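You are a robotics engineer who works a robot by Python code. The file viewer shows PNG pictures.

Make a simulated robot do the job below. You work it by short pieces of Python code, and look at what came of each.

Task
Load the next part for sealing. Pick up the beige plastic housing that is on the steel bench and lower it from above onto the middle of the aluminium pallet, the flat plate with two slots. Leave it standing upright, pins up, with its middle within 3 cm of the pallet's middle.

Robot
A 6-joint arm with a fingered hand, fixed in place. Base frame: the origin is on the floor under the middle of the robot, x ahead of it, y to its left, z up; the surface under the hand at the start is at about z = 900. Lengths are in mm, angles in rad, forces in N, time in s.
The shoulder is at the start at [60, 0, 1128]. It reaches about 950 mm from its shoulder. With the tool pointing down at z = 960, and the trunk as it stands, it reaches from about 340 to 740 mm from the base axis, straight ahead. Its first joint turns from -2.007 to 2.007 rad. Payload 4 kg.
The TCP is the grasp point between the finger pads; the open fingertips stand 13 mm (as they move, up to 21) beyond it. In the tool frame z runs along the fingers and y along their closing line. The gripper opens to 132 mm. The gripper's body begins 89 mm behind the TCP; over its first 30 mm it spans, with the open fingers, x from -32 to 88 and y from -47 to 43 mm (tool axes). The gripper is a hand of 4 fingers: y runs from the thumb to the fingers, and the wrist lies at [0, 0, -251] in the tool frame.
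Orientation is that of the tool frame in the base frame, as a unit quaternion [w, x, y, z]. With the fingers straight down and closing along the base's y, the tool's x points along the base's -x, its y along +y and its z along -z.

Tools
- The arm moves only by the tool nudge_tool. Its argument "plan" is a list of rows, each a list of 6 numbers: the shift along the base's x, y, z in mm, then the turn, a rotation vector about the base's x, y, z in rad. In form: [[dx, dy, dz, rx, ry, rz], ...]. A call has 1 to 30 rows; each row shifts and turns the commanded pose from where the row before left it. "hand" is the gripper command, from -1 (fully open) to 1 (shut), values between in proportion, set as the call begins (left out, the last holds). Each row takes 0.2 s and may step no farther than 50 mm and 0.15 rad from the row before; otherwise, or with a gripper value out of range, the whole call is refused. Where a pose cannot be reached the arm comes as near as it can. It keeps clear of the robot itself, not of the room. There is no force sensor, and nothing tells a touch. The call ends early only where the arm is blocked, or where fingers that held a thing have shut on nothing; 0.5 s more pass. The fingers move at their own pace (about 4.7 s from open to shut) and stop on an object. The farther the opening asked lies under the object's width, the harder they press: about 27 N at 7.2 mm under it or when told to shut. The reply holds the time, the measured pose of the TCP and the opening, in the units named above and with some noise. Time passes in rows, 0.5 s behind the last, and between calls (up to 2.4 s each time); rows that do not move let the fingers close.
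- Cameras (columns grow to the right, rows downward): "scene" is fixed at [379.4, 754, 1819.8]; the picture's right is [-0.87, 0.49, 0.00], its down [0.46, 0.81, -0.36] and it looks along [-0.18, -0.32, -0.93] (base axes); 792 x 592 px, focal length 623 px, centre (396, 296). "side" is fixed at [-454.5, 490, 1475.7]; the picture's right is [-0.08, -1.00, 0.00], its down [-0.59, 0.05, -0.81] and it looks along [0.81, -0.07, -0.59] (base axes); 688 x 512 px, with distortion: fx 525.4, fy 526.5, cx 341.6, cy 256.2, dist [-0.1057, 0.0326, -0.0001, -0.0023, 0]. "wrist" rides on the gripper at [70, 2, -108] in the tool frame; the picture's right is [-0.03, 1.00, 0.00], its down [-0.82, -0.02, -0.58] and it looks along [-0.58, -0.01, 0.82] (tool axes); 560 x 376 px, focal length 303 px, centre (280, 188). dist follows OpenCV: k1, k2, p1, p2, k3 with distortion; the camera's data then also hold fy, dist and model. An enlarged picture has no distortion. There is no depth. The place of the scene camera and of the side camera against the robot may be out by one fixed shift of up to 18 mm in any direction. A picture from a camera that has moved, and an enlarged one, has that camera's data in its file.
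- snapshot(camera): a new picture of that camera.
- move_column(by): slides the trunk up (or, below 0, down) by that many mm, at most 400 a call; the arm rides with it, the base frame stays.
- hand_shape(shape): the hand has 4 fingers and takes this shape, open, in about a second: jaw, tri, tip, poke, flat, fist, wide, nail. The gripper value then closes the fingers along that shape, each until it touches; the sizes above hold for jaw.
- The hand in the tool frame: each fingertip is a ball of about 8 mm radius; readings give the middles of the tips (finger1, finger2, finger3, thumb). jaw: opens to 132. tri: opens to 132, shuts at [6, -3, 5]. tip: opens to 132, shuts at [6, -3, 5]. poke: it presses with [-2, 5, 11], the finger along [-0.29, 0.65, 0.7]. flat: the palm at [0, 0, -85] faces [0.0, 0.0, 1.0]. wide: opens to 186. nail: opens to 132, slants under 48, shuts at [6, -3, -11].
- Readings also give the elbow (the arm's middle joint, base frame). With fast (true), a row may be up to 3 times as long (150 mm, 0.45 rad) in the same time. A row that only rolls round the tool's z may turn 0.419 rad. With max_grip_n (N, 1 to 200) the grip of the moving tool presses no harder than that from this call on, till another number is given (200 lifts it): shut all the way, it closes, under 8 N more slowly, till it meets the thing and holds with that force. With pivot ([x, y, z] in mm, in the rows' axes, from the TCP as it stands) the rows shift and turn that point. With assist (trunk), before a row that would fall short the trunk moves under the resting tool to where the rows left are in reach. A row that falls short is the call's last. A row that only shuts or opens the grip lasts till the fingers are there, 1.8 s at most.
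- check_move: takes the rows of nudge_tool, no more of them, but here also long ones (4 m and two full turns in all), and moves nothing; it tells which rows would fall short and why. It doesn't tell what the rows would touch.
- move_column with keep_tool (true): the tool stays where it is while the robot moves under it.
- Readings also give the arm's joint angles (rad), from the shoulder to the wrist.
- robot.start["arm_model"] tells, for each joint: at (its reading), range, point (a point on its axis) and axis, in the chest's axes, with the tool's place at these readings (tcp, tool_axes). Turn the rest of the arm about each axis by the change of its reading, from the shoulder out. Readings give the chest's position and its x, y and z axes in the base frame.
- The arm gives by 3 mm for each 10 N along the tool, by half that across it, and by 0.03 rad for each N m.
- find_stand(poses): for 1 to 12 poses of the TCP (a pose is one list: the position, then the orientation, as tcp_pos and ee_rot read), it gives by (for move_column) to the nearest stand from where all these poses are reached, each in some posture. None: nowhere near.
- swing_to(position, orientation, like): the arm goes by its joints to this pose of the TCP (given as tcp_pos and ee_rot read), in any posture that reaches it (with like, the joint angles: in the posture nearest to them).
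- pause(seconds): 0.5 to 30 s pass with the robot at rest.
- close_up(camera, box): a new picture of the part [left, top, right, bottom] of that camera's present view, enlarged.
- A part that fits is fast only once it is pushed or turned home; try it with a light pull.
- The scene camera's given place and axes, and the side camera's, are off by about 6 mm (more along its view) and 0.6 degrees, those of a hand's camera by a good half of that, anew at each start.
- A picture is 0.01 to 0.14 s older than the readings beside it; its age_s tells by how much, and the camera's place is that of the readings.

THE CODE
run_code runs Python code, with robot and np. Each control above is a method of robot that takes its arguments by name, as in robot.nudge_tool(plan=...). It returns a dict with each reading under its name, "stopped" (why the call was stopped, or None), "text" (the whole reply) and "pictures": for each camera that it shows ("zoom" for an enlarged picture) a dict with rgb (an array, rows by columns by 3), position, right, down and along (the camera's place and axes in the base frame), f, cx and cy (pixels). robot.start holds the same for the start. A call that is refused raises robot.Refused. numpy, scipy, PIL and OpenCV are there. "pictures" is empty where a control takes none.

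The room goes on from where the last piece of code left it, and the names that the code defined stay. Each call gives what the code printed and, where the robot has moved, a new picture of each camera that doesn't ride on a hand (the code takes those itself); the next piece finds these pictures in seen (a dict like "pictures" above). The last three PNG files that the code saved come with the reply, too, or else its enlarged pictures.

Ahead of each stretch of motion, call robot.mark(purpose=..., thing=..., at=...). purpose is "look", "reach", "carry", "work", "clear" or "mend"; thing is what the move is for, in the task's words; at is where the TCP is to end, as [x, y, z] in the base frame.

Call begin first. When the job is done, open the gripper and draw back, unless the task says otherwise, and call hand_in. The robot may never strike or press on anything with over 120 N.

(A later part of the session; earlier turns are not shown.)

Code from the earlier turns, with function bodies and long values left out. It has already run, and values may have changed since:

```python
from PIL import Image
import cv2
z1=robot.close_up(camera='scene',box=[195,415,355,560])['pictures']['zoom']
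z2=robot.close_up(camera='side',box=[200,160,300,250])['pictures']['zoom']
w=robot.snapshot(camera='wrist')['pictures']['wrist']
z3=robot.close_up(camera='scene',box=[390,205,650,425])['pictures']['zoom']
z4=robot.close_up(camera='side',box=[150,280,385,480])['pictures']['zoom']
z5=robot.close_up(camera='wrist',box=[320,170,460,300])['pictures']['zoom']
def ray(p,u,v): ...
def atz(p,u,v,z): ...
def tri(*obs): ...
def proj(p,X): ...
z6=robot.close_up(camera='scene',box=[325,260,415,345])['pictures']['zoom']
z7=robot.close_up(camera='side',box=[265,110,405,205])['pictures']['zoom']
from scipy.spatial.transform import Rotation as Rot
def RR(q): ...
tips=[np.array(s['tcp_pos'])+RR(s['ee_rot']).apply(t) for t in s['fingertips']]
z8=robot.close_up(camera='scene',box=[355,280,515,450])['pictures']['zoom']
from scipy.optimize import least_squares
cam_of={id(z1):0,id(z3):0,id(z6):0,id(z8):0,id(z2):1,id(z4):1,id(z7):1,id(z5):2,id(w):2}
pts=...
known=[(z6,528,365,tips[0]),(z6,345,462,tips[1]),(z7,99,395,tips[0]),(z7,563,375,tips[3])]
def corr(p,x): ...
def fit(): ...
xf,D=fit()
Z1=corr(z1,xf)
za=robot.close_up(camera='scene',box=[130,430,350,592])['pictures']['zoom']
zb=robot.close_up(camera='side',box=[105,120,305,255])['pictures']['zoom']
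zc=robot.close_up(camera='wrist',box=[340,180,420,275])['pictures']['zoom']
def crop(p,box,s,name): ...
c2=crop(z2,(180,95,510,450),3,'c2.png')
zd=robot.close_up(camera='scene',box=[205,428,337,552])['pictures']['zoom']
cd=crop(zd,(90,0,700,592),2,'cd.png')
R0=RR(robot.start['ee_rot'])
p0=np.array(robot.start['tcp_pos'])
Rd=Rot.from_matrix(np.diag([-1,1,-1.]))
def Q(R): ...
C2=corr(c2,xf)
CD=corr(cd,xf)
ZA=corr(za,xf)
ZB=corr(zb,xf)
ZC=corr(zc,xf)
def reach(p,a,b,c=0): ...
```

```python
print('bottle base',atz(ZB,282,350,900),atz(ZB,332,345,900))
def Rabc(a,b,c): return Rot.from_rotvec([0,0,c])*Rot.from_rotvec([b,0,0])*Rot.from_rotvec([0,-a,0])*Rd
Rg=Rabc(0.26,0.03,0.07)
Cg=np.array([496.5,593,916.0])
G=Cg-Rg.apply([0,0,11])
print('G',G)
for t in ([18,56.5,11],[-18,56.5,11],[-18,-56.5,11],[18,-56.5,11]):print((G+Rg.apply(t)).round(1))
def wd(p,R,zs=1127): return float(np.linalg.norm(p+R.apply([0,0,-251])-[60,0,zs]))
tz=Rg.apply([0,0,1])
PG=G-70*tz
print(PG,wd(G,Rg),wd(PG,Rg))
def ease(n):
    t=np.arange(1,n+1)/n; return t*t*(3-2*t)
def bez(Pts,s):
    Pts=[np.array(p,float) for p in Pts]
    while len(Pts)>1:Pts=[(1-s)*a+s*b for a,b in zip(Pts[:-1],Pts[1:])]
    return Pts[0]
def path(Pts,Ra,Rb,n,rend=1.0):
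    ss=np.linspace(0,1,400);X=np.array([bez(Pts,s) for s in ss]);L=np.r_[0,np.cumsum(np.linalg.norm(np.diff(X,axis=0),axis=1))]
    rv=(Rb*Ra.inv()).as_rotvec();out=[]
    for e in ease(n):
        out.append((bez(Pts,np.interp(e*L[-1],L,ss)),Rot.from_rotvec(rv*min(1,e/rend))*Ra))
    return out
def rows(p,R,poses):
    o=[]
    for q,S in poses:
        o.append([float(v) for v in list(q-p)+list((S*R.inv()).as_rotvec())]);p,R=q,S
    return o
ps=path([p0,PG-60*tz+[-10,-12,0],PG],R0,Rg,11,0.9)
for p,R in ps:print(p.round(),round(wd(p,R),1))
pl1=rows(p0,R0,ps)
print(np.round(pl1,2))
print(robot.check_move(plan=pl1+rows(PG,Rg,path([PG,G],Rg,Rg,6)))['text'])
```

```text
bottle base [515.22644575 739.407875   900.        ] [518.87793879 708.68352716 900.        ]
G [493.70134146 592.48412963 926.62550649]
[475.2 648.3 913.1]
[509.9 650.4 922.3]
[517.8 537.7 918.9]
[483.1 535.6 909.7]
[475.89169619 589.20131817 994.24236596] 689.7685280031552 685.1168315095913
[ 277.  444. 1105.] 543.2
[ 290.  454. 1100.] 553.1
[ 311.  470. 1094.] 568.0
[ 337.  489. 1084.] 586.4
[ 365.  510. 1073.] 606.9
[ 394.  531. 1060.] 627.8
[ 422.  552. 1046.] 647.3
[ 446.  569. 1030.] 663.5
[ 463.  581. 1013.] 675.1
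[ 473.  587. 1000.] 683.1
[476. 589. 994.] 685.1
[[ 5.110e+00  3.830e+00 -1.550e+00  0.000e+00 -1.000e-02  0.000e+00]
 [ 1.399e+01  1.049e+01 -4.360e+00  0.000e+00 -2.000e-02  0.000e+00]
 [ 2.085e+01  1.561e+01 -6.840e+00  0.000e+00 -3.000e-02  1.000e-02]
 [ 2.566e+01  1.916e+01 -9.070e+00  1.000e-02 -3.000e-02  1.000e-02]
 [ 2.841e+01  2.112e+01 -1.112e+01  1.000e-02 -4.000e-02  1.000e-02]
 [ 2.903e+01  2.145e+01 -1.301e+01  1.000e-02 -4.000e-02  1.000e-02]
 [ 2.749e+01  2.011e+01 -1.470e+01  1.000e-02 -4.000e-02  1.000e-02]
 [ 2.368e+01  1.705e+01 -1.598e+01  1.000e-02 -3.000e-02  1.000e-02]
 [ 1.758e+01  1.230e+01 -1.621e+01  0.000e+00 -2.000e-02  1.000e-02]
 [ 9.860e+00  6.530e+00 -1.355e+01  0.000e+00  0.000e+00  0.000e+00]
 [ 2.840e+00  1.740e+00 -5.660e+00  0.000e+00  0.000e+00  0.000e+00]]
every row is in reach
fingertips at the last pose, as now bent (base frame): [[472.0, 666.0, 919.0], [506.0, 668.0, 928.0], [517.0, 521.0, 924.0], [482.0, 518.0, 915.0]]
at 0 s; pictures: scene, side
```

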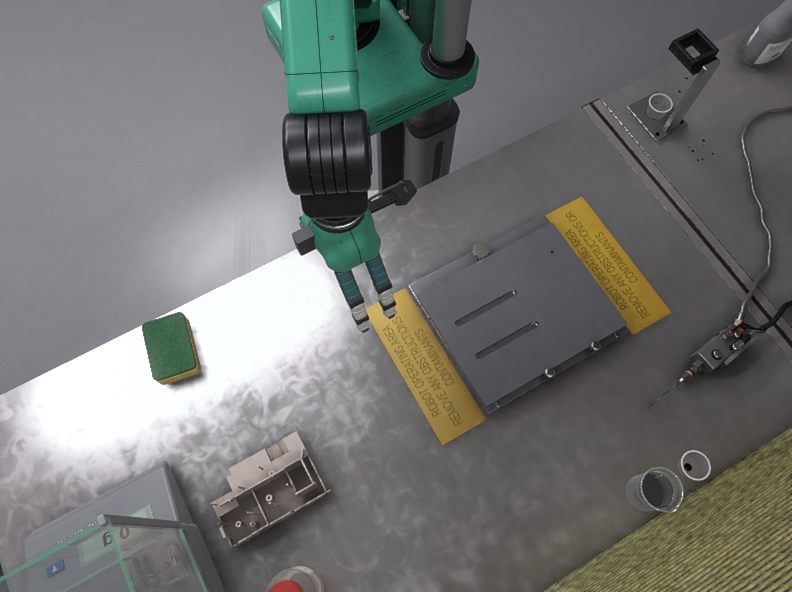

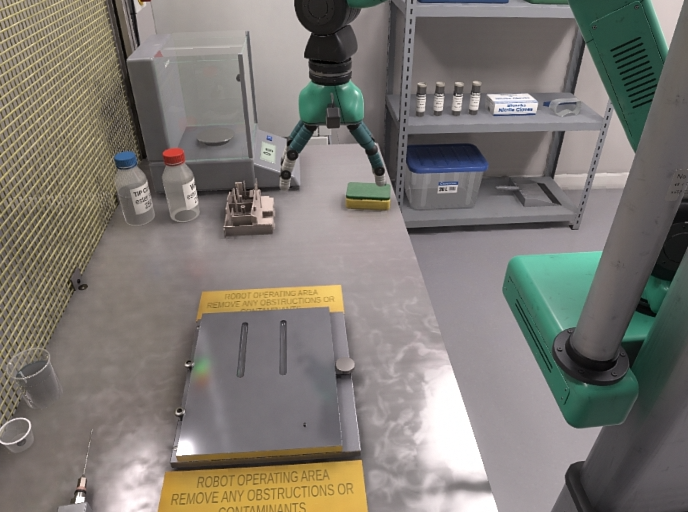

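```python
np.set_printoptions(suppress=True)
robot.mark(purpose='reach',thing='beige plastic housing',at=[float(v) for v in G])
r=robot.nudge_tool(plan=pl1,hand=-0.85)
print(r['text']);cp,cR=PG.copy(),Rg
r1=r
w2=robot.snapshot(camera='wrist')['pictures']['wrist'];cam_of[id(w2)]=2
W2=corr(w2,xf)
U=np.array([proj(W2,X) for X in ([422,546,900],[422,647,900],[422,647,922],[422,546,922],[575,546,960],[575,647,960])])
print(U.round())
box=[int(max(0,U[:,0].min()-15)),int(max(0,U[:,1].min()-15)),int(min(560,U[:,0].max()+15)),int(min(376,U[:,1].max()+15))]
w3=robot.close_up(camera='wrist',box=box)['pictures']['zoom'];cam_of[id(w3)]=2
w4=crop(w3,(0,0,560,376),2,'w4.png')
s5=robot.close_up(camera='side',box=[190,130,320,245])['pictures']['zoom'];cam_of[id(s5)]=1
Image.fromarray(s5['rgb']).save('s5.png');Image.fromarray(w2['rgb']).save('w2.png')
for n in ('nr','nl','boss','boss2','pin','pinfar','deck','deckn','nrb'):print(n,proj(corr(w4,xf),D[n]).round())
```

```text
time: 2.6
tcp_pos: [474.9, 589.2, 994.3]
ee_rot: [0.127, -0.033, 0.991, 0.018]
opening: 121.1
shape: jaw
fingertips: [[18.6, 69.1, 4.7], [-17.7, 68.8, 5.4], [-17.8, -68.9, 4.5], [18.2, -68.4, 5.7]]
joint angles: [-1.025, 1.175, 0.0, 0.543, -0.204, 1.258, -0.567]
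elbow: [253.6, 318.9, 1245.2]
joints allow a turn about the tool's z of: [3.491, -2.443]
trunk travel left (down, up): [-835.0, 155.0]
chest position: [0.4, 0.3, 1126.4]
chest axes: [[1.0, 0.0, 0.0], [0.0, 1.0, 0.0001], [0.0, -0.0001, 1.0]]
[[189. -41.]
 [391. -31.]
 [404. -17.]
 [181. -27.]
 [213. 232.]
 [347. 231.]]
nr [253. -34.]
nl [873. -14.]
boss [495. 325.]
boss2 [612. 372.]
pin [420. 458.]
pinfar [482. 662.]
deck [332. 478.]
deckn [299. 267.]
nrb [266. -97.]
at 3 s; pictures: scene, side, w4.png, s5.png, w2.png
```

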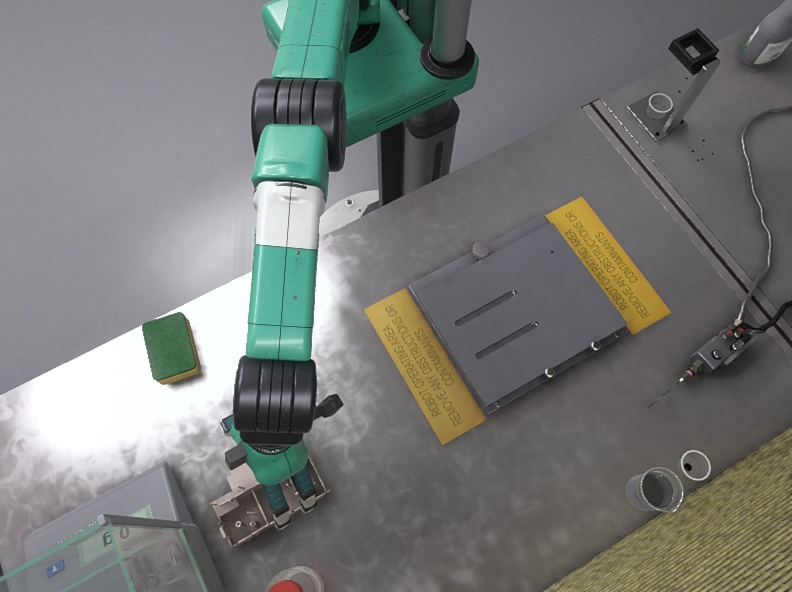

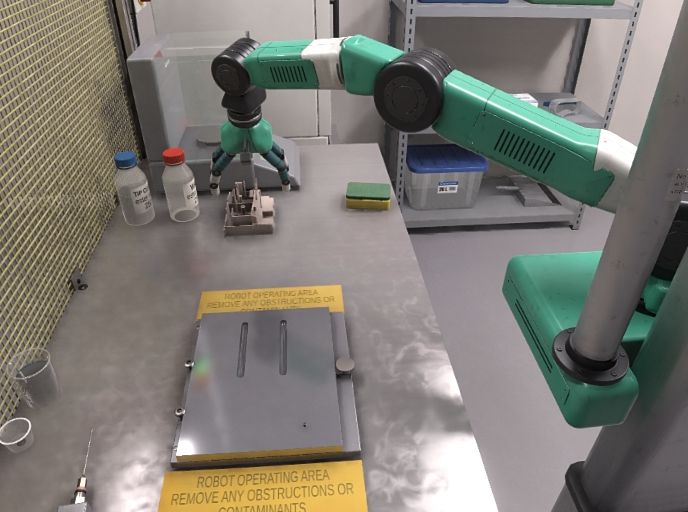

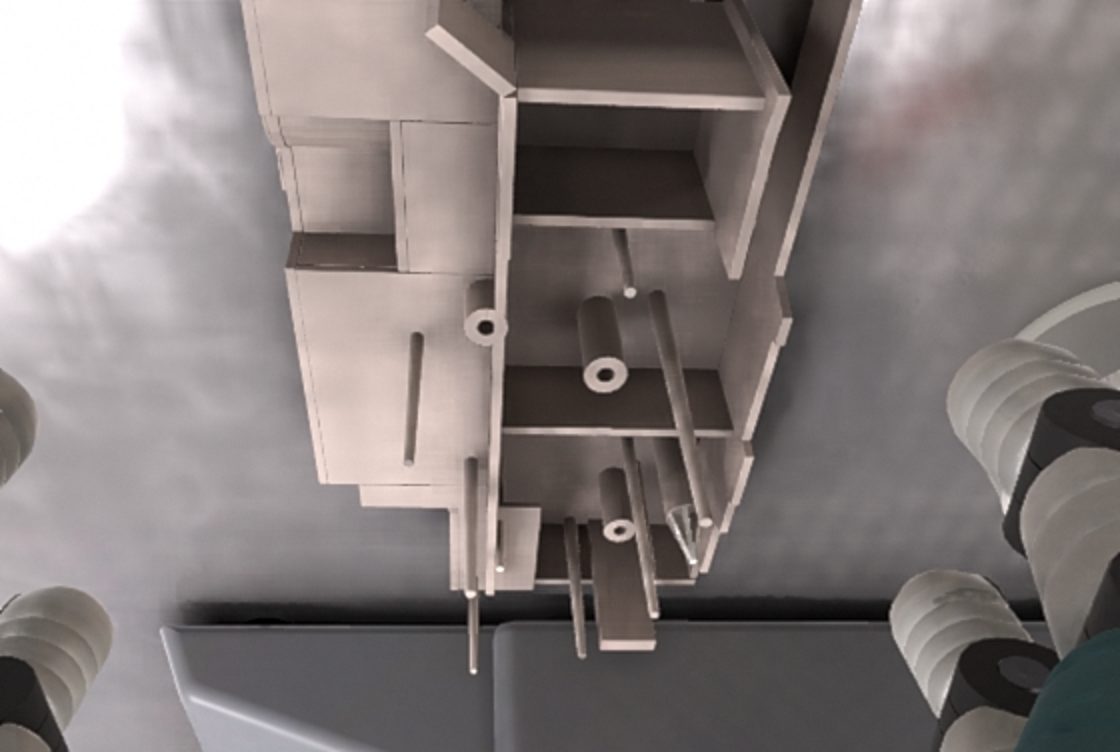

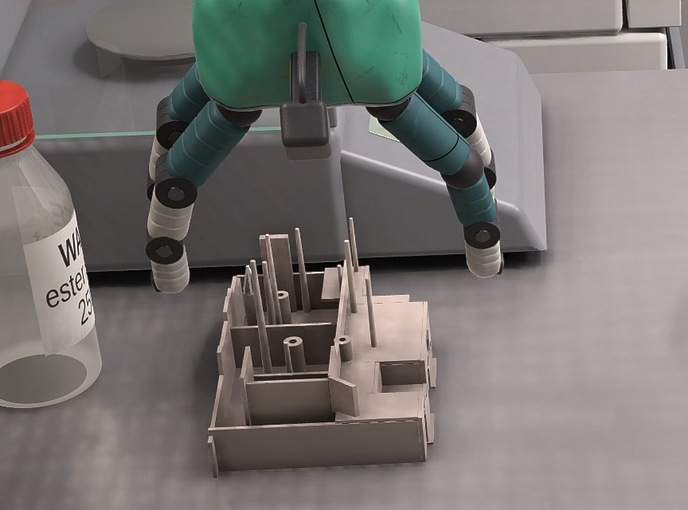

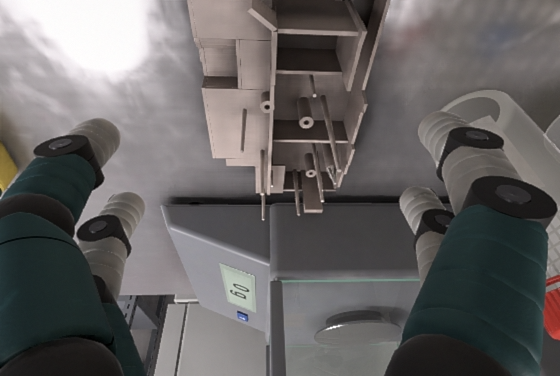

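```python
pts['boss'].append((w4,486,327));pts['boss2'].append((w4,605,374));pts['pin'].append((w4,409,463));pts['pinfar'].append((w4,473,671))
pts['deck'].append((w4,320,484));pts['deckn'].append((w4,286,267))
pts['tall']=[(cd,598,716),(c2,219,203),(w4,706,523)]
pts['pin2']=[(cd,291,556),(c2,582,126),(w4,471,594)]
pts['pin3']=[(cd,388,805),(c2,277,103),(w4,655,615)]
pts['seg1']=[(cd,833,792),(c2,98,645),(w4,780,275)]
pts['steptop']=[(cd,805,797),(c2,91,556),(w4,788,318)]
pts['segend']=[(cd,602,917),(c2,115,437),(w4,746,440)]
pts['notchn']=[(cd,724,104),(c2,873,706),(w4,260,115)]
tips2=[np.array(r1['tcp_pos'])+RR(r1['ee_rot']).apply(t) for t in r1['fingertips']]
known+= [(s5,171,275,tips2[0]),(s5,484,260,tips2[3])]
xf,D=fit()
print('pallet',np.mean([D['p%d'%i] for i in (1,2,3,4)],0))
s6=robot.close_up(camera='scene',box=[225,450,345,550])['pictures']['zoom'];cam_of[id(s6)]=0
w5=crop(w2,(0,0,560,376),2,'w5.png')
for n,p in (('s5',s5),('s6',s6),('w5',w5)):
    im=p['rgb'].copy();p=corr(p,xf)
    for t in tips2:
        u=proj(p,t);rr=8*p['f']/((t-p['position'])@p['along'])
        cv2.circle(im,(int(u[0]),int(u[1])),int(rr),(255,0,0),1)
    Image.fromarray(im).save(n+'.png')
C2=corr(c2,xf)
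for uv,X in (((887,974),D['nr']),((88,1013),D['nl'])):
    o,d=ray(C2,*uv);print(o+d*(X[0]-1-o[0])/d[0])
```

```text
cost 13.828342257532885 shift [-3.4 -7.2  3.1] bench 904.0
[[-1.5024 -2.9035 -1.0515 -0.0009  0.0012 -0.0019]
 [ 0.9523  1.7488  1.5479  0.0026 -0.0027 -0.0035]
 [ 2.8737 -2.2746 -0.8375 -0.005   0.0024  0.0023]]
nr [426.  549.3 924.7]
nl [425.6 643.8 924.5]
boss [480.2 586.3 936. ]
boss2 [498.9 611.7 925.4]
pin [489.8 572.9 962.4]
pinfar [564.8 584.5 955. ]
deck [530.9 549.1 925.8]
deckn [475.7 549.3 925. ]
nrb [423.8 549.  903.9]
y1 [253.1 667.4 904.1]
y2 [250.  427.5 904.3]
y3 [-91.8 430.5 903.9]
p1 [-82.3 453.8 924.2]
p2 [-82.  654.1 925. ]
p3 [172.  653.2 926.5]
p4 [170.7 453.3 926.4]
knob [ 44.5 438.5 929.2]
s1 [145.3 524.8 926.1]
s2 [ 34.6 526.1 925.6]
tall [494.7 624.7 971.4]
pin2 [523.5 583.8 964.5]
pin3 [524.8 620.6 968.7]
seg1 [477.  643.9 921.6]
steptop [479.4 643.6 932.5]
segend [511.6 643.7 930.6]
notchn [447.6 549.5 925.8]
pallet [ 44.60089741 553.58616227 925.49664605]
[425.00491515 549.32818074 902.58254037]
[424.58229185 642.70257044 902.81971813]
at 3 s; pictures: s5.png, s6.png, w5.png
```

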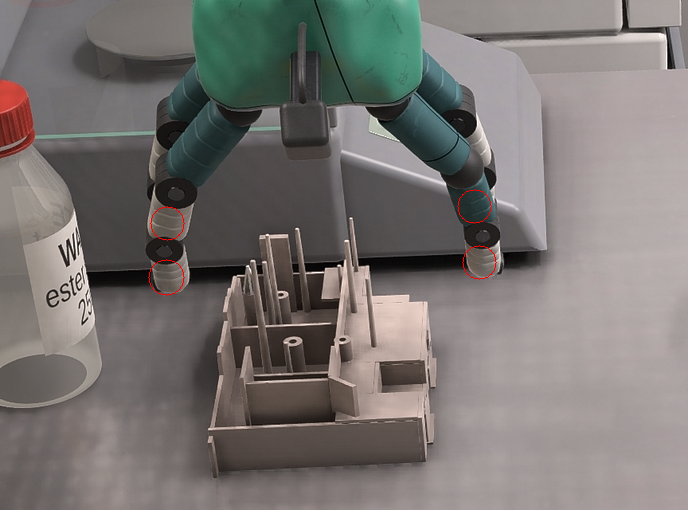

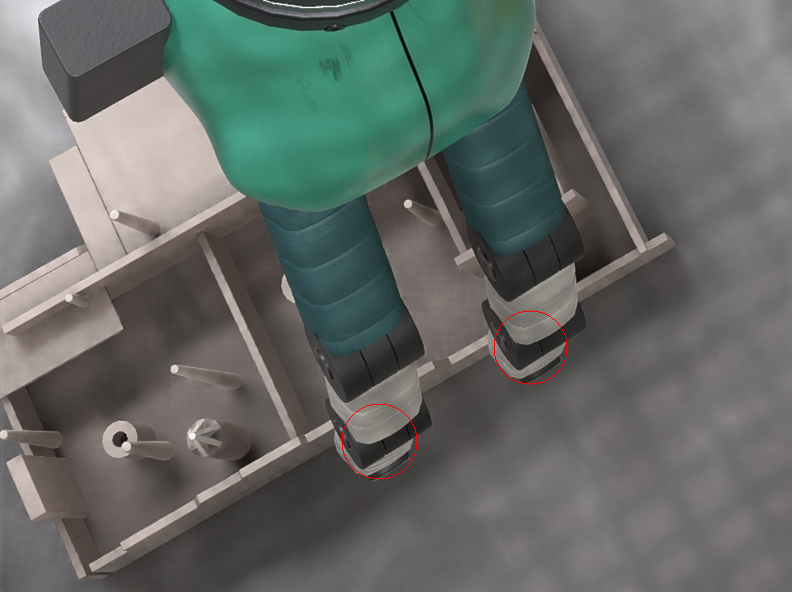

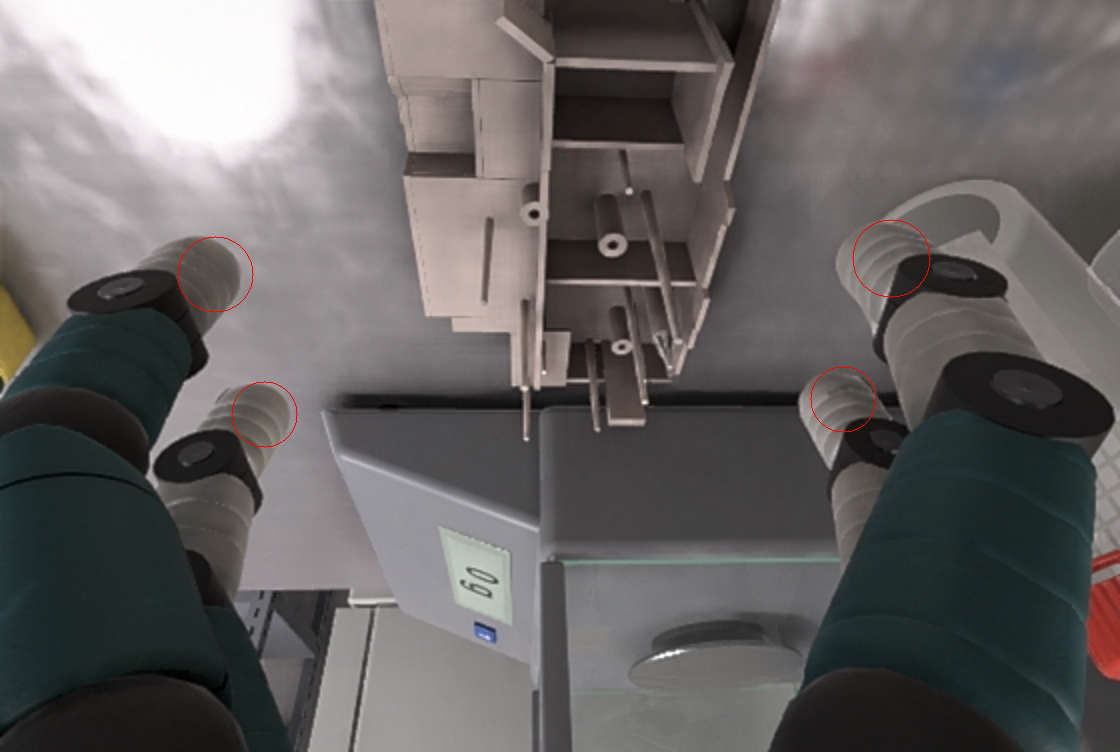

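```python
tn=[np.array(r1['tcp_pos'])+RR(r1['ee_rot']).apply(t) for t in ([18,68.7,5],[-18,68.7,5],[-18,-68.7,5],[18,-68.7,5])]
known+= [(w5,875,261,tn[0]),(w5,832,405,tn[1]),(w5,257,414,tn[2]),(w5,202,273,tn[3])]*3
known+= [(s6,529,345,tn[0]),(s6,377,441,tn[1])]
xf,D=fit()
for p,u,v,X in known[:10]+known[-2:]:print((proj(corr(p,xf),X)-(u,v)).round(1))
print('pallet',np.mean([D['p%d'%i] for i in (1,2,3,4)],0))
print((RR(r1['ee_rot'])*Rg.inv()).as_rotvec())
```

```text
cost 19.238518192808257 shift [-3.1 -9.3  3.6] bench 904.4
[[-1.5812 -3.0786 -0.6709  0.0033  0.0023  0.0011]
 [ 1.0826  1.5848  1.2483  0.0051 -0.0024 -0.0006]
 [ 4.908  -2.2489 -1.1082 -0.0054  0.002   0.0007]]
nr [425.8 551.  925. ]
nl [425.1 645.4 925. ]
boss [479.9 588.2 936.4]
boss2 [498.5 613.6 925.8]
pin [489.5 574.7 962.7]
pinfar [564.5 586.5 955.4]
deck [530.6 551.  926.2]
deckn [475.5 551.1 925.3]
nrb [423.6 550.7 904.3]
y1 [252.6 668.6 904.6]
y2 [250.1 429.  904.6]
y3 [-91.6 430.8 904.3]
p1 [-82.1 454.  924.5]
p2 [-82.5 654.2 925.9]
p3 [171.5 654.1 927.2]
p4 [170.9 454.2 926.5]
knob [ 44.8 439.1 929.4]
s1 [145.3 525.6 926.4]
s2 [ 34.6 526.6 926. ]
tall [494.3 626.5 971.9]
pin2 [523.2 585.6 964.9]
pin3 [524.4 622.4 969.2]
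seg1 [476.5 645.7 922.1]
steptop [479.  645.4 933.1]
segend [511.1 645.6 931.1]
notchn [447.5 551.3 926.1]
[-2.3 -1.9]
[-0.5 -4.6]
[-4.   0.1]
[5.8 0. ]
[-1.1  3.3]
[-1.3  2.8]
[2.5 0. ]
[ 2.8 -3.9]
[ 1.9 -1.3]
[1.9 3.4]
[-6.  -2.6]
[-3.1 -5.1]
pallet [ 44.4560306  554.10693526 926.02560077]
[-0.0029743   0.00392506  0.00020606]
at 3 s; pictures: none, as the robot has not moved
```

```python
Rg2=Rabc(0.26,0.033,0.065)
Cg=np.array([494.5,594.5,918.3]);G=Cg-Rg2.apply([0,0,5])
for t in ([18,56,5],[-18,56,5],[-18,-56,5],[18,-56,5]):print((G+Rg2.apply(t)).round(1))
print(G,wd(G,Rg2))
pl=rows(cp,cR,path([cp,G],cR,Rg2,8))
ck=robot.check_move(plan=pl)['text'];print(ck)
if ck.startswith('every') and wd(G,Rg2)<692:
    robot.mark(purpose='reach',thing='beige plastic housing',at=[float(v) for v in G])
    r=robot.nudge_tool(plan=pl);print(r['text']);cp,cR=G.copy(),Rg2
    def tipsof(r):return np.array([np.array(r['tcp_pos'])+RR(r['ee_rot']).apply(t) for t in r['fingertips']])
    print(tipsof(r).round(1));r2=r
    w6=robot.snapshot(camera='wrist')['pictures']['wrist'];cam_of[id(w6)]=2
    w7=crop(w6,(0,0,560,376),2,'w7.png')
    s7=robot.close_up(camera='side',box=[195,165,305,247])['pictures']['zoom'];cam_of[id(s7)]=1
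    s8=crop(s7,(0,0,688,510),2,'s8.png')
```

```text
[473.5 649.4 915.5]
[508.2 651.3 924.8]
[515.5 539.6 921.1]
[480.8 537.7 911.8]
[493.22766705 594.2574189  923.12931913] 690.455048565611
every row is in reach
fingertips at the last pose, as now bent (base frame): [[472.0, 663.0, 915.0], [507.0, 665.0, 925.0], [516.0, 527.0, 920.0], [481.0, 525.0, 911.0]]
time: 4.6
tcp_pos: [493.4, 594.9, 922.9]
ee_rot: [0.129, -0.033, 0.991, 0.021]
opening: 121.1
shape: jaw
fingertips: [[18.6, 69.1, 4.7], [-17.7, 68.8, 5.4], [-17.8, -68.9, 4.5], [18.2, -68.4, 5.7]]
joint angles: [-1.007, 1.323, 0.0, 0.442, -0.204, 1.201, -0.572]
elbow: [266.8, 326.6, 1190.0]
joints allow a turn about the tool's z of: [3.491, -2.443]
trunk travel left (down, up): [-835.0, 155.0]
chest position: [0.3, 0.3, 1126.4]
chest axes: [[1.0, 0.0, 0.0001], [0.0, 1.0, 0.0001], [-0.0001, -0.0001, 1.0]]
[[471.8 662.9 915.9]
 [507.  664.8 924.5]
 [516.6 527.5 920.8]
 [482.1 525.9 910.5]]
at 5 s; pictures: scene, side, w7.png, s8.png
```

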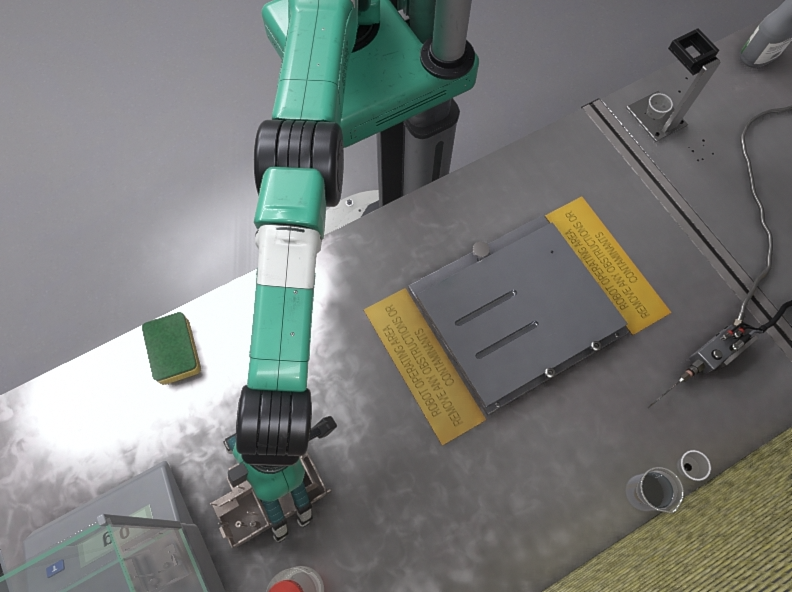

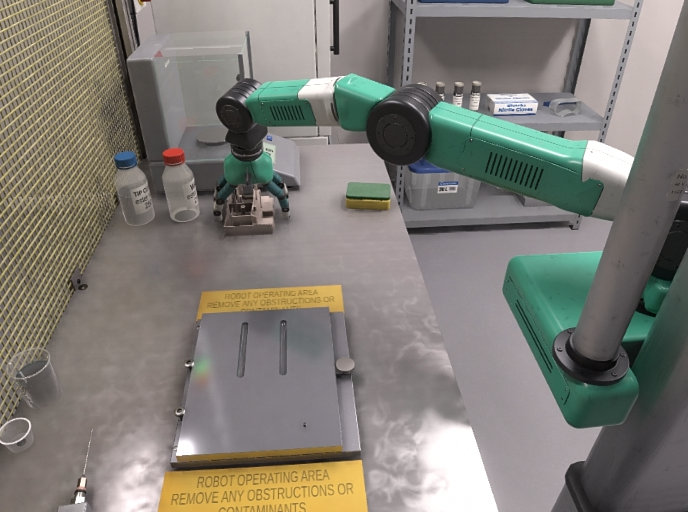

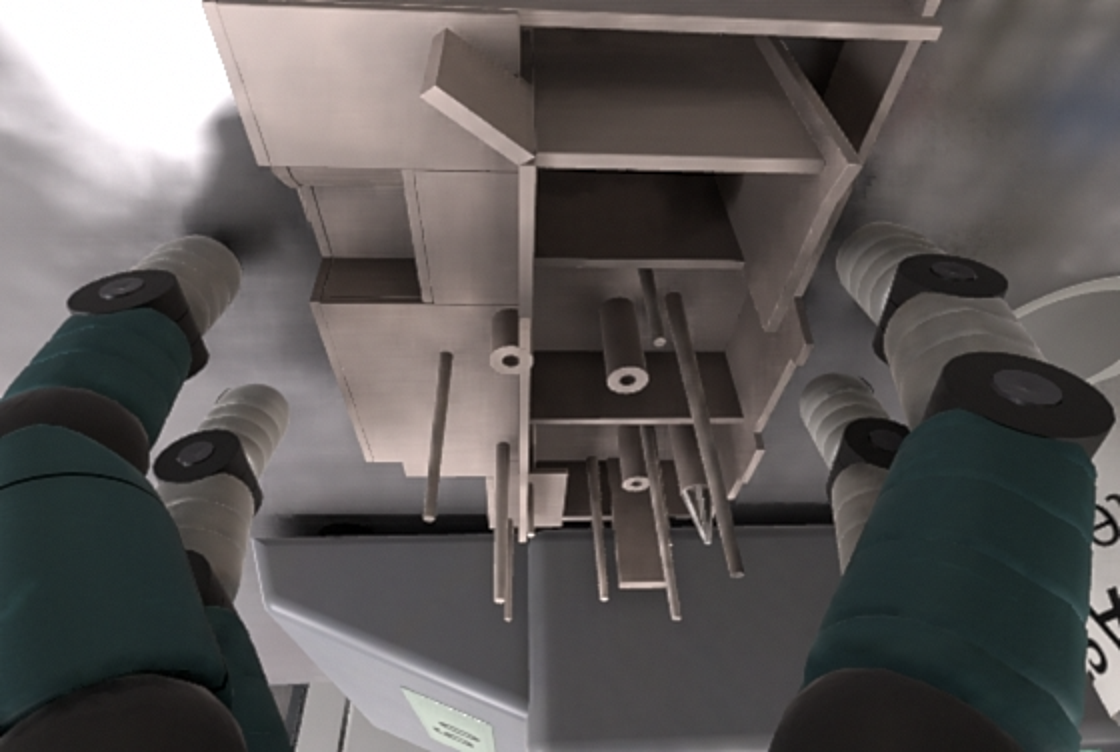

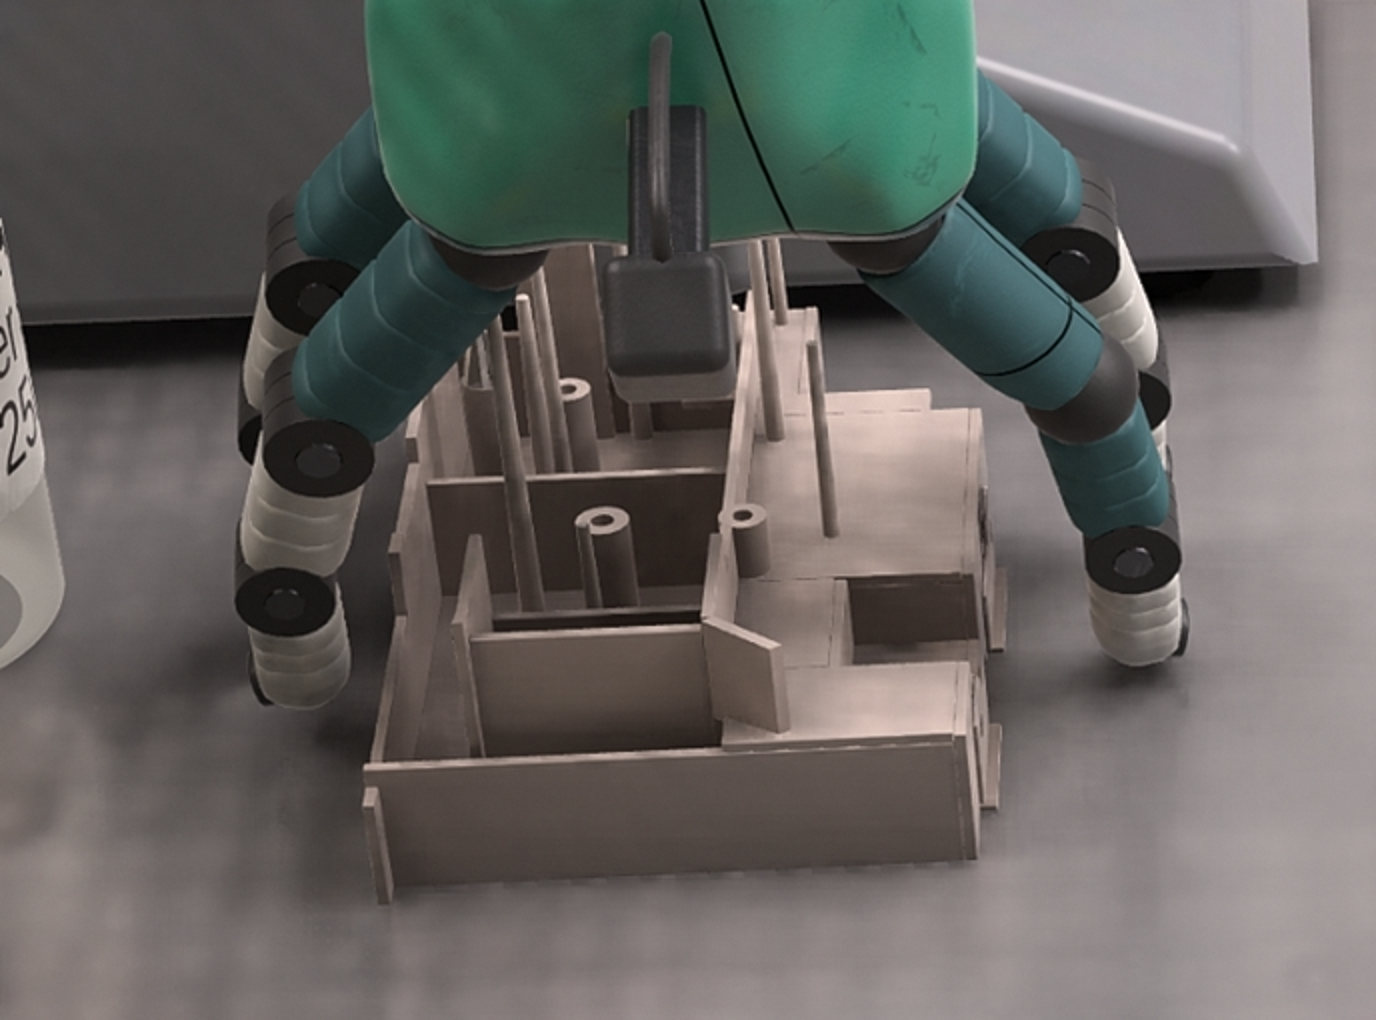

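```python
new={'boss':(510,360),'boss2':(627,379),'pin':(429,519),'pinfar':(508,619),'deck':(366,461),'deckn':(311,302),'tall':(738,574),'pin2':(499,601),'pin3':(675,617),'steptop':(808,343),'notchn':(258,165),'nr':(204,2),'nl':(938,33)}
W7=corr(w7,xf)
for n,uv in new.items():
    print(n,(proj(W7,D[n])-uv).round(1))
    if n not in('nr','nl'):pts[n].append((w7,*uv))
xf,D=fit()
print('pallet',np.mean([D['p%d'%i] for i in (1,2,3,4)],0))
```

```text
boss [-7.8  9.1]
boss2 [-5.9  7.6]
pin [-9.5  8.5]
pinfar [-4.9  5.5]
deck [-4.3  6.3]
deckn [-9.3  6.2]
tall [-8.6 11.3]
pin2 [-6.   7.1]
pin3 [-5.1  9.3]
steptop [-5.  9.]
notchn [-9.5 10.7]
nr [-17.2  10.9]
nl [-7.1 -0.9]
cost 49.44488368645345 shift [-3.2 -9.9  9.5] bench 904.2
[[ 1.0583 -4.4628 -0.729   0.0078  0.0048 -0.0024]
 [-1.5624  2.8852  2.2436  0.0101  0.0035 -0.0045]
 [ 3.8825 -0.8104 -1.035   0.0046  0.0067  0.01  ]]
nr [425.8 551.7 923.3]
nl [425.5 646.7 923.7]
boss [480.7 588.8 934.2]
boss2 [499.4 614.4 923.7]
pin [490.5 575.  960.9]
pinfar [566.  586.6 952.9]
deck [531.6 551.1 923.3]
deckn [476.  551.5 923. ]
nrb [421.8 551.3 903.9]
y1 [252.  671.1 904.6]
y2 [248.3 430.1 904.2]
y3 [-95.1 432.7 904.1]
p1 [-85.5 455.9 924.8]
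p2 [-85.1 657.5 927.3]
p3 [170.3 656.4 927.4]
p4 [168.9 455.2 925.7]
knob [ 42.1 440.5 929.1]
s1 [143.4 527.2 926.2]
s2 [ 32.1 528.6 926.3]
tall [495.4 627.1 970.4]
pin2 [524.3 585.8 962.9]
pin3 [525.7 622.9 967.4]
seg1 [477.3 646.8 920.5]
steptop [479.8 646.5 931.5]
segend [512.3 646.5 929.3]
notchn [447.5 551.7 924.1]
pallet [ 42.17851955 556.23380291 926.32342761]
at 5 s; pictures: none, as the robot has not moved
```

```python
r=robot.nudge_tool(plan=[[0,0,0,0,0,0]],hand=1,max_grip_n=16);print(r['text']);print(tipsof(r).round(1));r3=r
w8=robot.snapshot(camera='wrist')['pictures']['wrist'];cam_of[id(w8)]=2
w9=crop(w8,(0,0,560,376),2,'w9.png')
s9=robot.close_up(camera='side',box=[195,165,305,247])['pictures']['zoom'];cam_of[id(s9)]=1
s10=crop(s9,(0,0,688,510),2,'s10.png')
```

```text
time: 6.7
tcp_pos: [493.3, 594.9, 923.2]
ee_rot: [0.13, -0.033, 0.991, 0.021]
opening: 90.4
shape: jaw
fingertips: [[17.3, 52.5, 5.0], [-18.3, 51.8, 4.9], [-17.5, -54.5, 5.6], [17.7, -54.7, 4.4]]
joint angles: [-1.007, 1.323, 0.0, 0.442, -0.206, 1.203, -0.572]
elbow: [266.8, 326.6, 1190.0]
joints allow a turn about the tool's z of: [3.491, -2.443]
trunk travel left (down, up): [-835.0, 155.0]
chest position: [0.3, 0.3, 1126.4]
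chest axes: [[1.0, 0.0, 0.0001], [0.0, 1.0, 0.0001], [-0.0001, -0.0001, 1.0]]
[[474.2 646.5 915.6]
 [508.5 647.9 924.9]
 [515.5 541.9 920.5]
 [481.2 539.5 912.6]]
at 7 s; pictures: scene, side, w9.png, s10.png
```

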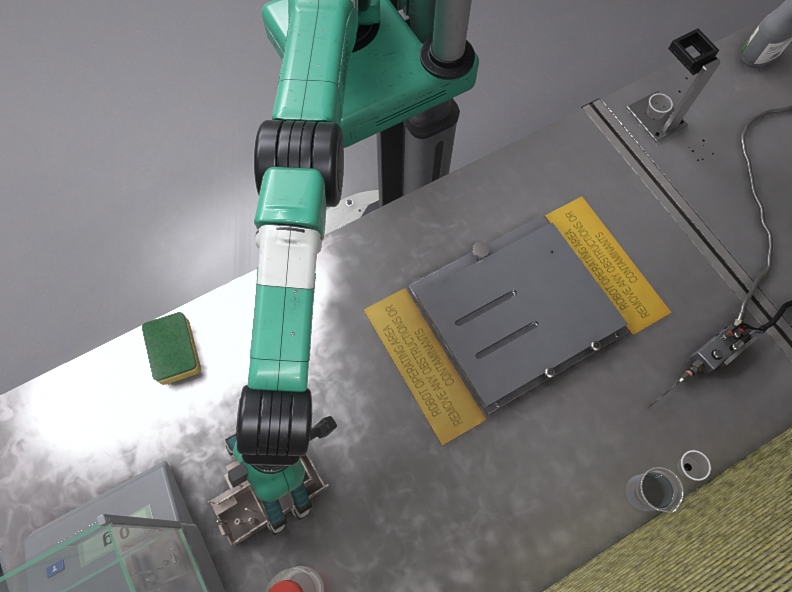

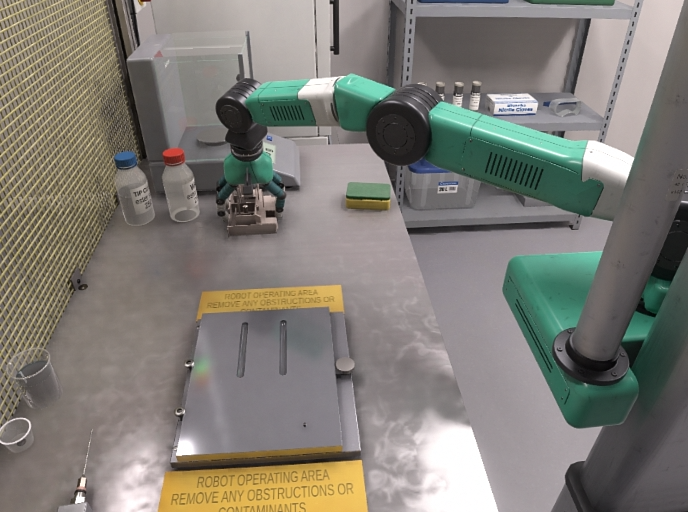

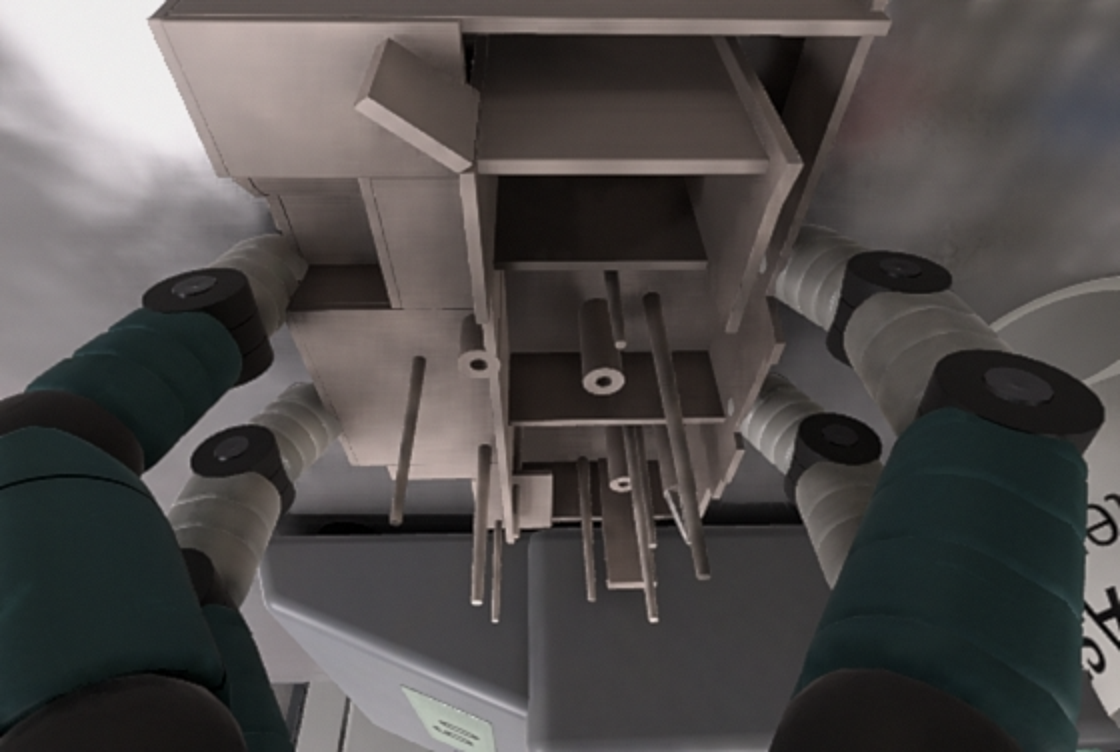

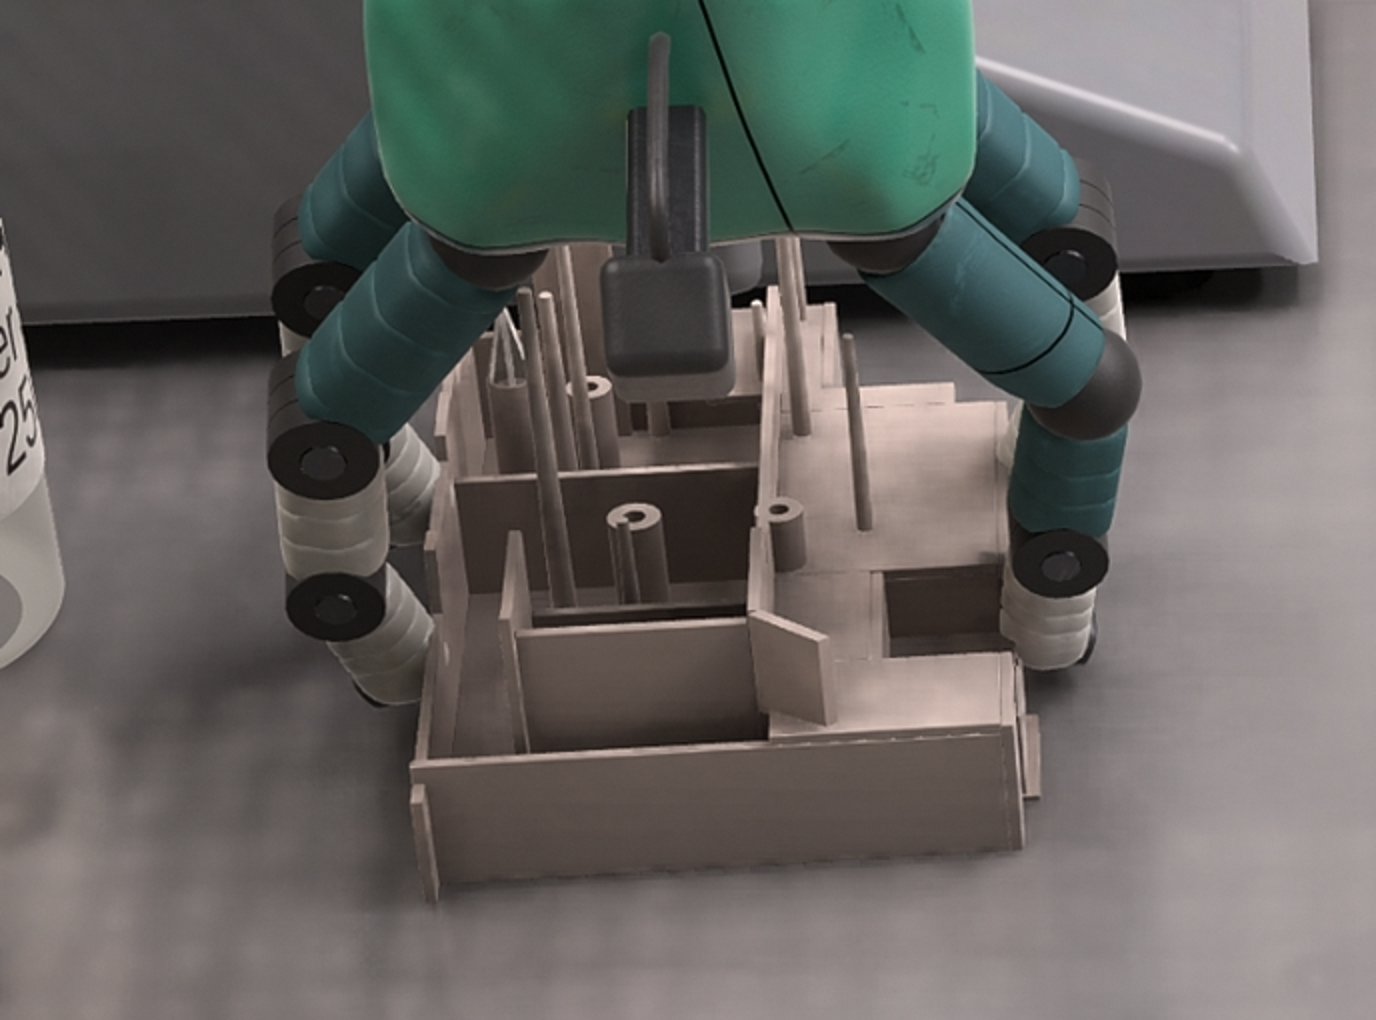

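```python
PL=np.array([39.5,555.5,G[2]+22.0])
robot.mark(purpose='carry',thing='beige plastic housing',at=[float(v) for v in PL])
L=G+[-24,-8,62]
ps=path([cp,cp+[-3,-3,40],L],cR,cR,8)
print([round(wd(p,R),1) for p,R in ps])
pl=rows(cp,cR,ps);ck=robot.check_move(plan=pl)['text'];print(ck)
if ck.startswith('every'):
    r=robot.nudge_tool(plan=pl);print(r['text']);cp=L.copy()
    wa=robot.snapshot(camera='wrist')['pictures']['wrist'];cam_of[id(wa)]=2
    wb=crop(wa,(0,0,560,376),2,'wb.png')
    sa=robot.close_up(camera='side',box=[185,135,325,240])['pictures']['zoom'];Image.fromarray(sa['rgb']).save('sa.png')
```

```text
[690.3, 689.8, 688.7, 686.9, 684.2, 681.2, 678.5, 677.5]
every row is in reach
fingertips at the last pose, as now bent (base frame): [[449.0, 639.0, 977.0], [484.0, 640.0, 986.0], [491.0, 533.0, 983.0], [456.0, 532.0, 973.0]]
time: 8.6
tcp_pos: [468.0, 586.3, 985.0]
ee_rot: [0.13, -0.032, 0.991, 0.021]
opening: 90.1
shape: jaw
fingertips: [[17.3, 52.5, 5.0], [-18.3, 51.8, 4.9], [-17.5, -54.5, 5.6], [17.7, -54.7, 4.4]]
joint angles: [-1.03, 1.133, 0.0, 0.67, -0.213, 1.168, -0.539]
elbow: [249.9, 315.2, 1256.3]
joints allow a turn about the tool's z of: [3.491, -2.443]
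trunk travel left (down, up): [-835.0, 155.0]
chest position: [0.4, 0.5, 1126.4]
chest axes: [[1.0, 0.0, 0.0], [0.0, 1.0, -0.0001], [0.0, 0.0001, 1.0]]
at 9 s; pictures: scene, side, wb.png, sa.png
```

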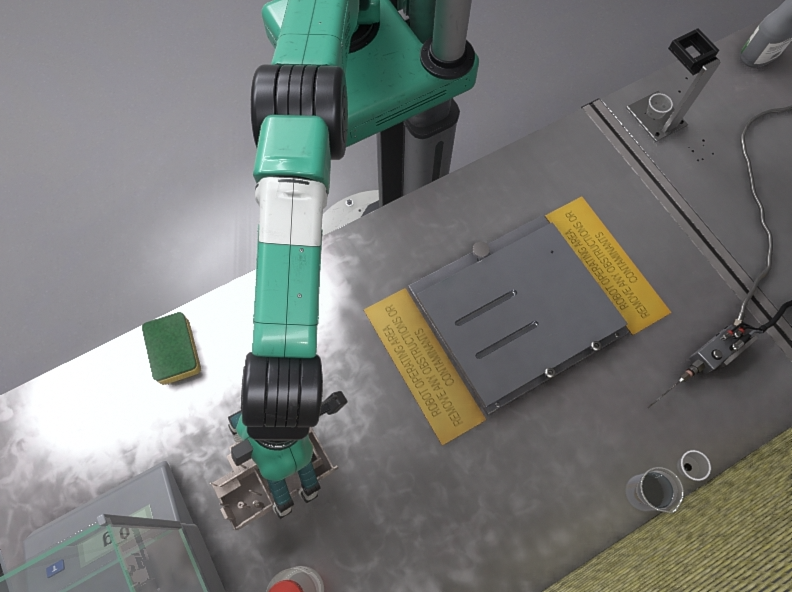

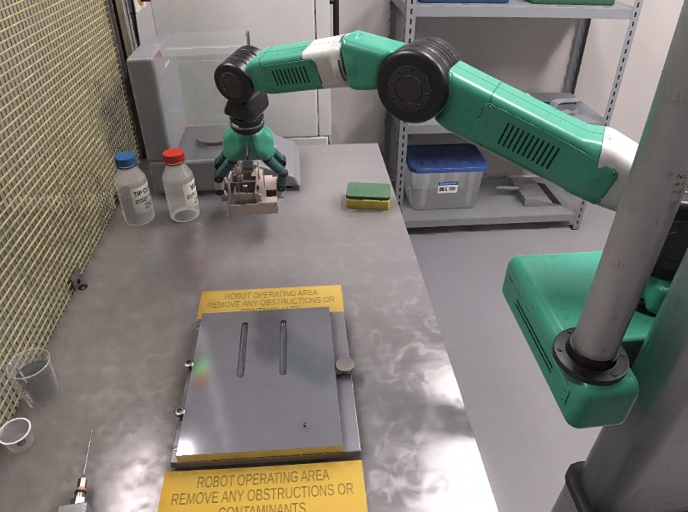

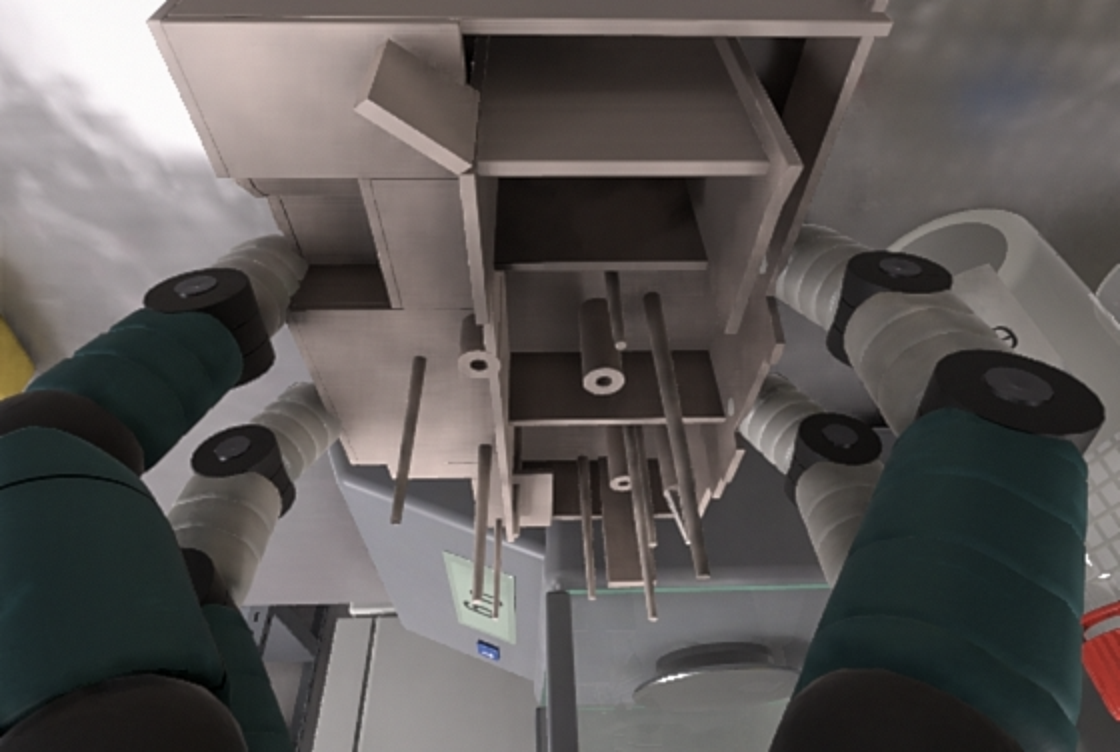

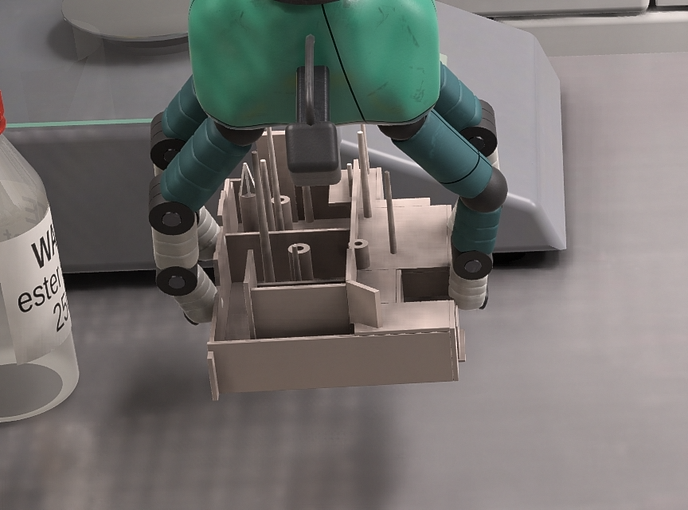

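```python
Rp=Rot.from_rotvec([0,0,-0.025])*cR
A=PL+[0,0,48]
ps=path([cp,cp+[-90,-10,30],A+[70,3,28],A],cR,Rp,17)
pl=rows(cp,cR,ps);print(max(np.linalg.norm(np.array(pl)[:,:3],axis=1)))
ck=robot.check_move(plan=pl+[[0,0,-48,0,0,0]])['text'];print(ck)
if ck.startswith('every'):
    robot.mark(purpose='carry',thing='beige plastic housing',at=[float(v) for v in PL])
    r=robot.nudge_tool(plan=pl);print(r['text']);cp,cR=A.copy(),Rp
    wa=robot.snapshot(camera='wrist')['pictures']['wrist'];cam_of[id(wa)]=2
    wb=crop(wa,(0,0,560,376),2,'wb.png')
    sa=robot.close_up(camera='side',box=[150,280,385,480])['pictures']['zoom'];Image.fromarray(sa['rgb']).save('sa.png');cam_of[id(sa)]=1
    sb=robot.close_up(camera='scene',box=[390,205,650,425])['pictures']['zoom'];Image.fromarray(sb['rgb']).save('sb.png');cam_of[id(sb)]=0
```

```text
38.30047732308398
every row is in reach
fingertips at the last pose, as now bent (base frame): [[20.0, 609.0, 937.0], [55.0, 609.0, 946.0], [60.0, 502.0, 943.0], [25.0, 502.0, 933.0]]
time: 10.1
tcp_pos: [362.9, 577.3, 1005.2]
ee_rot: [0.13, -0.028, 0.991, 0.019]
opening: 30.9
shape: jaw
fingertips: [[18.1, 8.7, -2.2], [-18.0, 7.6, -1.7], [-17.9, -9.8, -1.3], [17.9, -15.5, 0.1]]
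joint angles: [-1.173, 0.897, 0.0, 1.119, -0.264, 0.998, -0.328]
elbow: [189.1, 302.7, 1342.5]
joints allow a turn about the tool's z of: [3.316, -2.618]
trunk travel left (down, up): [-835.0, 155.0]
chest position: [-0.1, 0.2, 1126.4]
chest axes: [[1.0, -0.0001, 0.0006], [0.0001, 1.0, 0.0002], [-0.0006, -0.0002, 1.0]]
stopped in row 6: the held thing left the tool; the commanded pose is now the measured one
at 11 s; pictures: scene, side, wb.png, sa.png, sb.png
```

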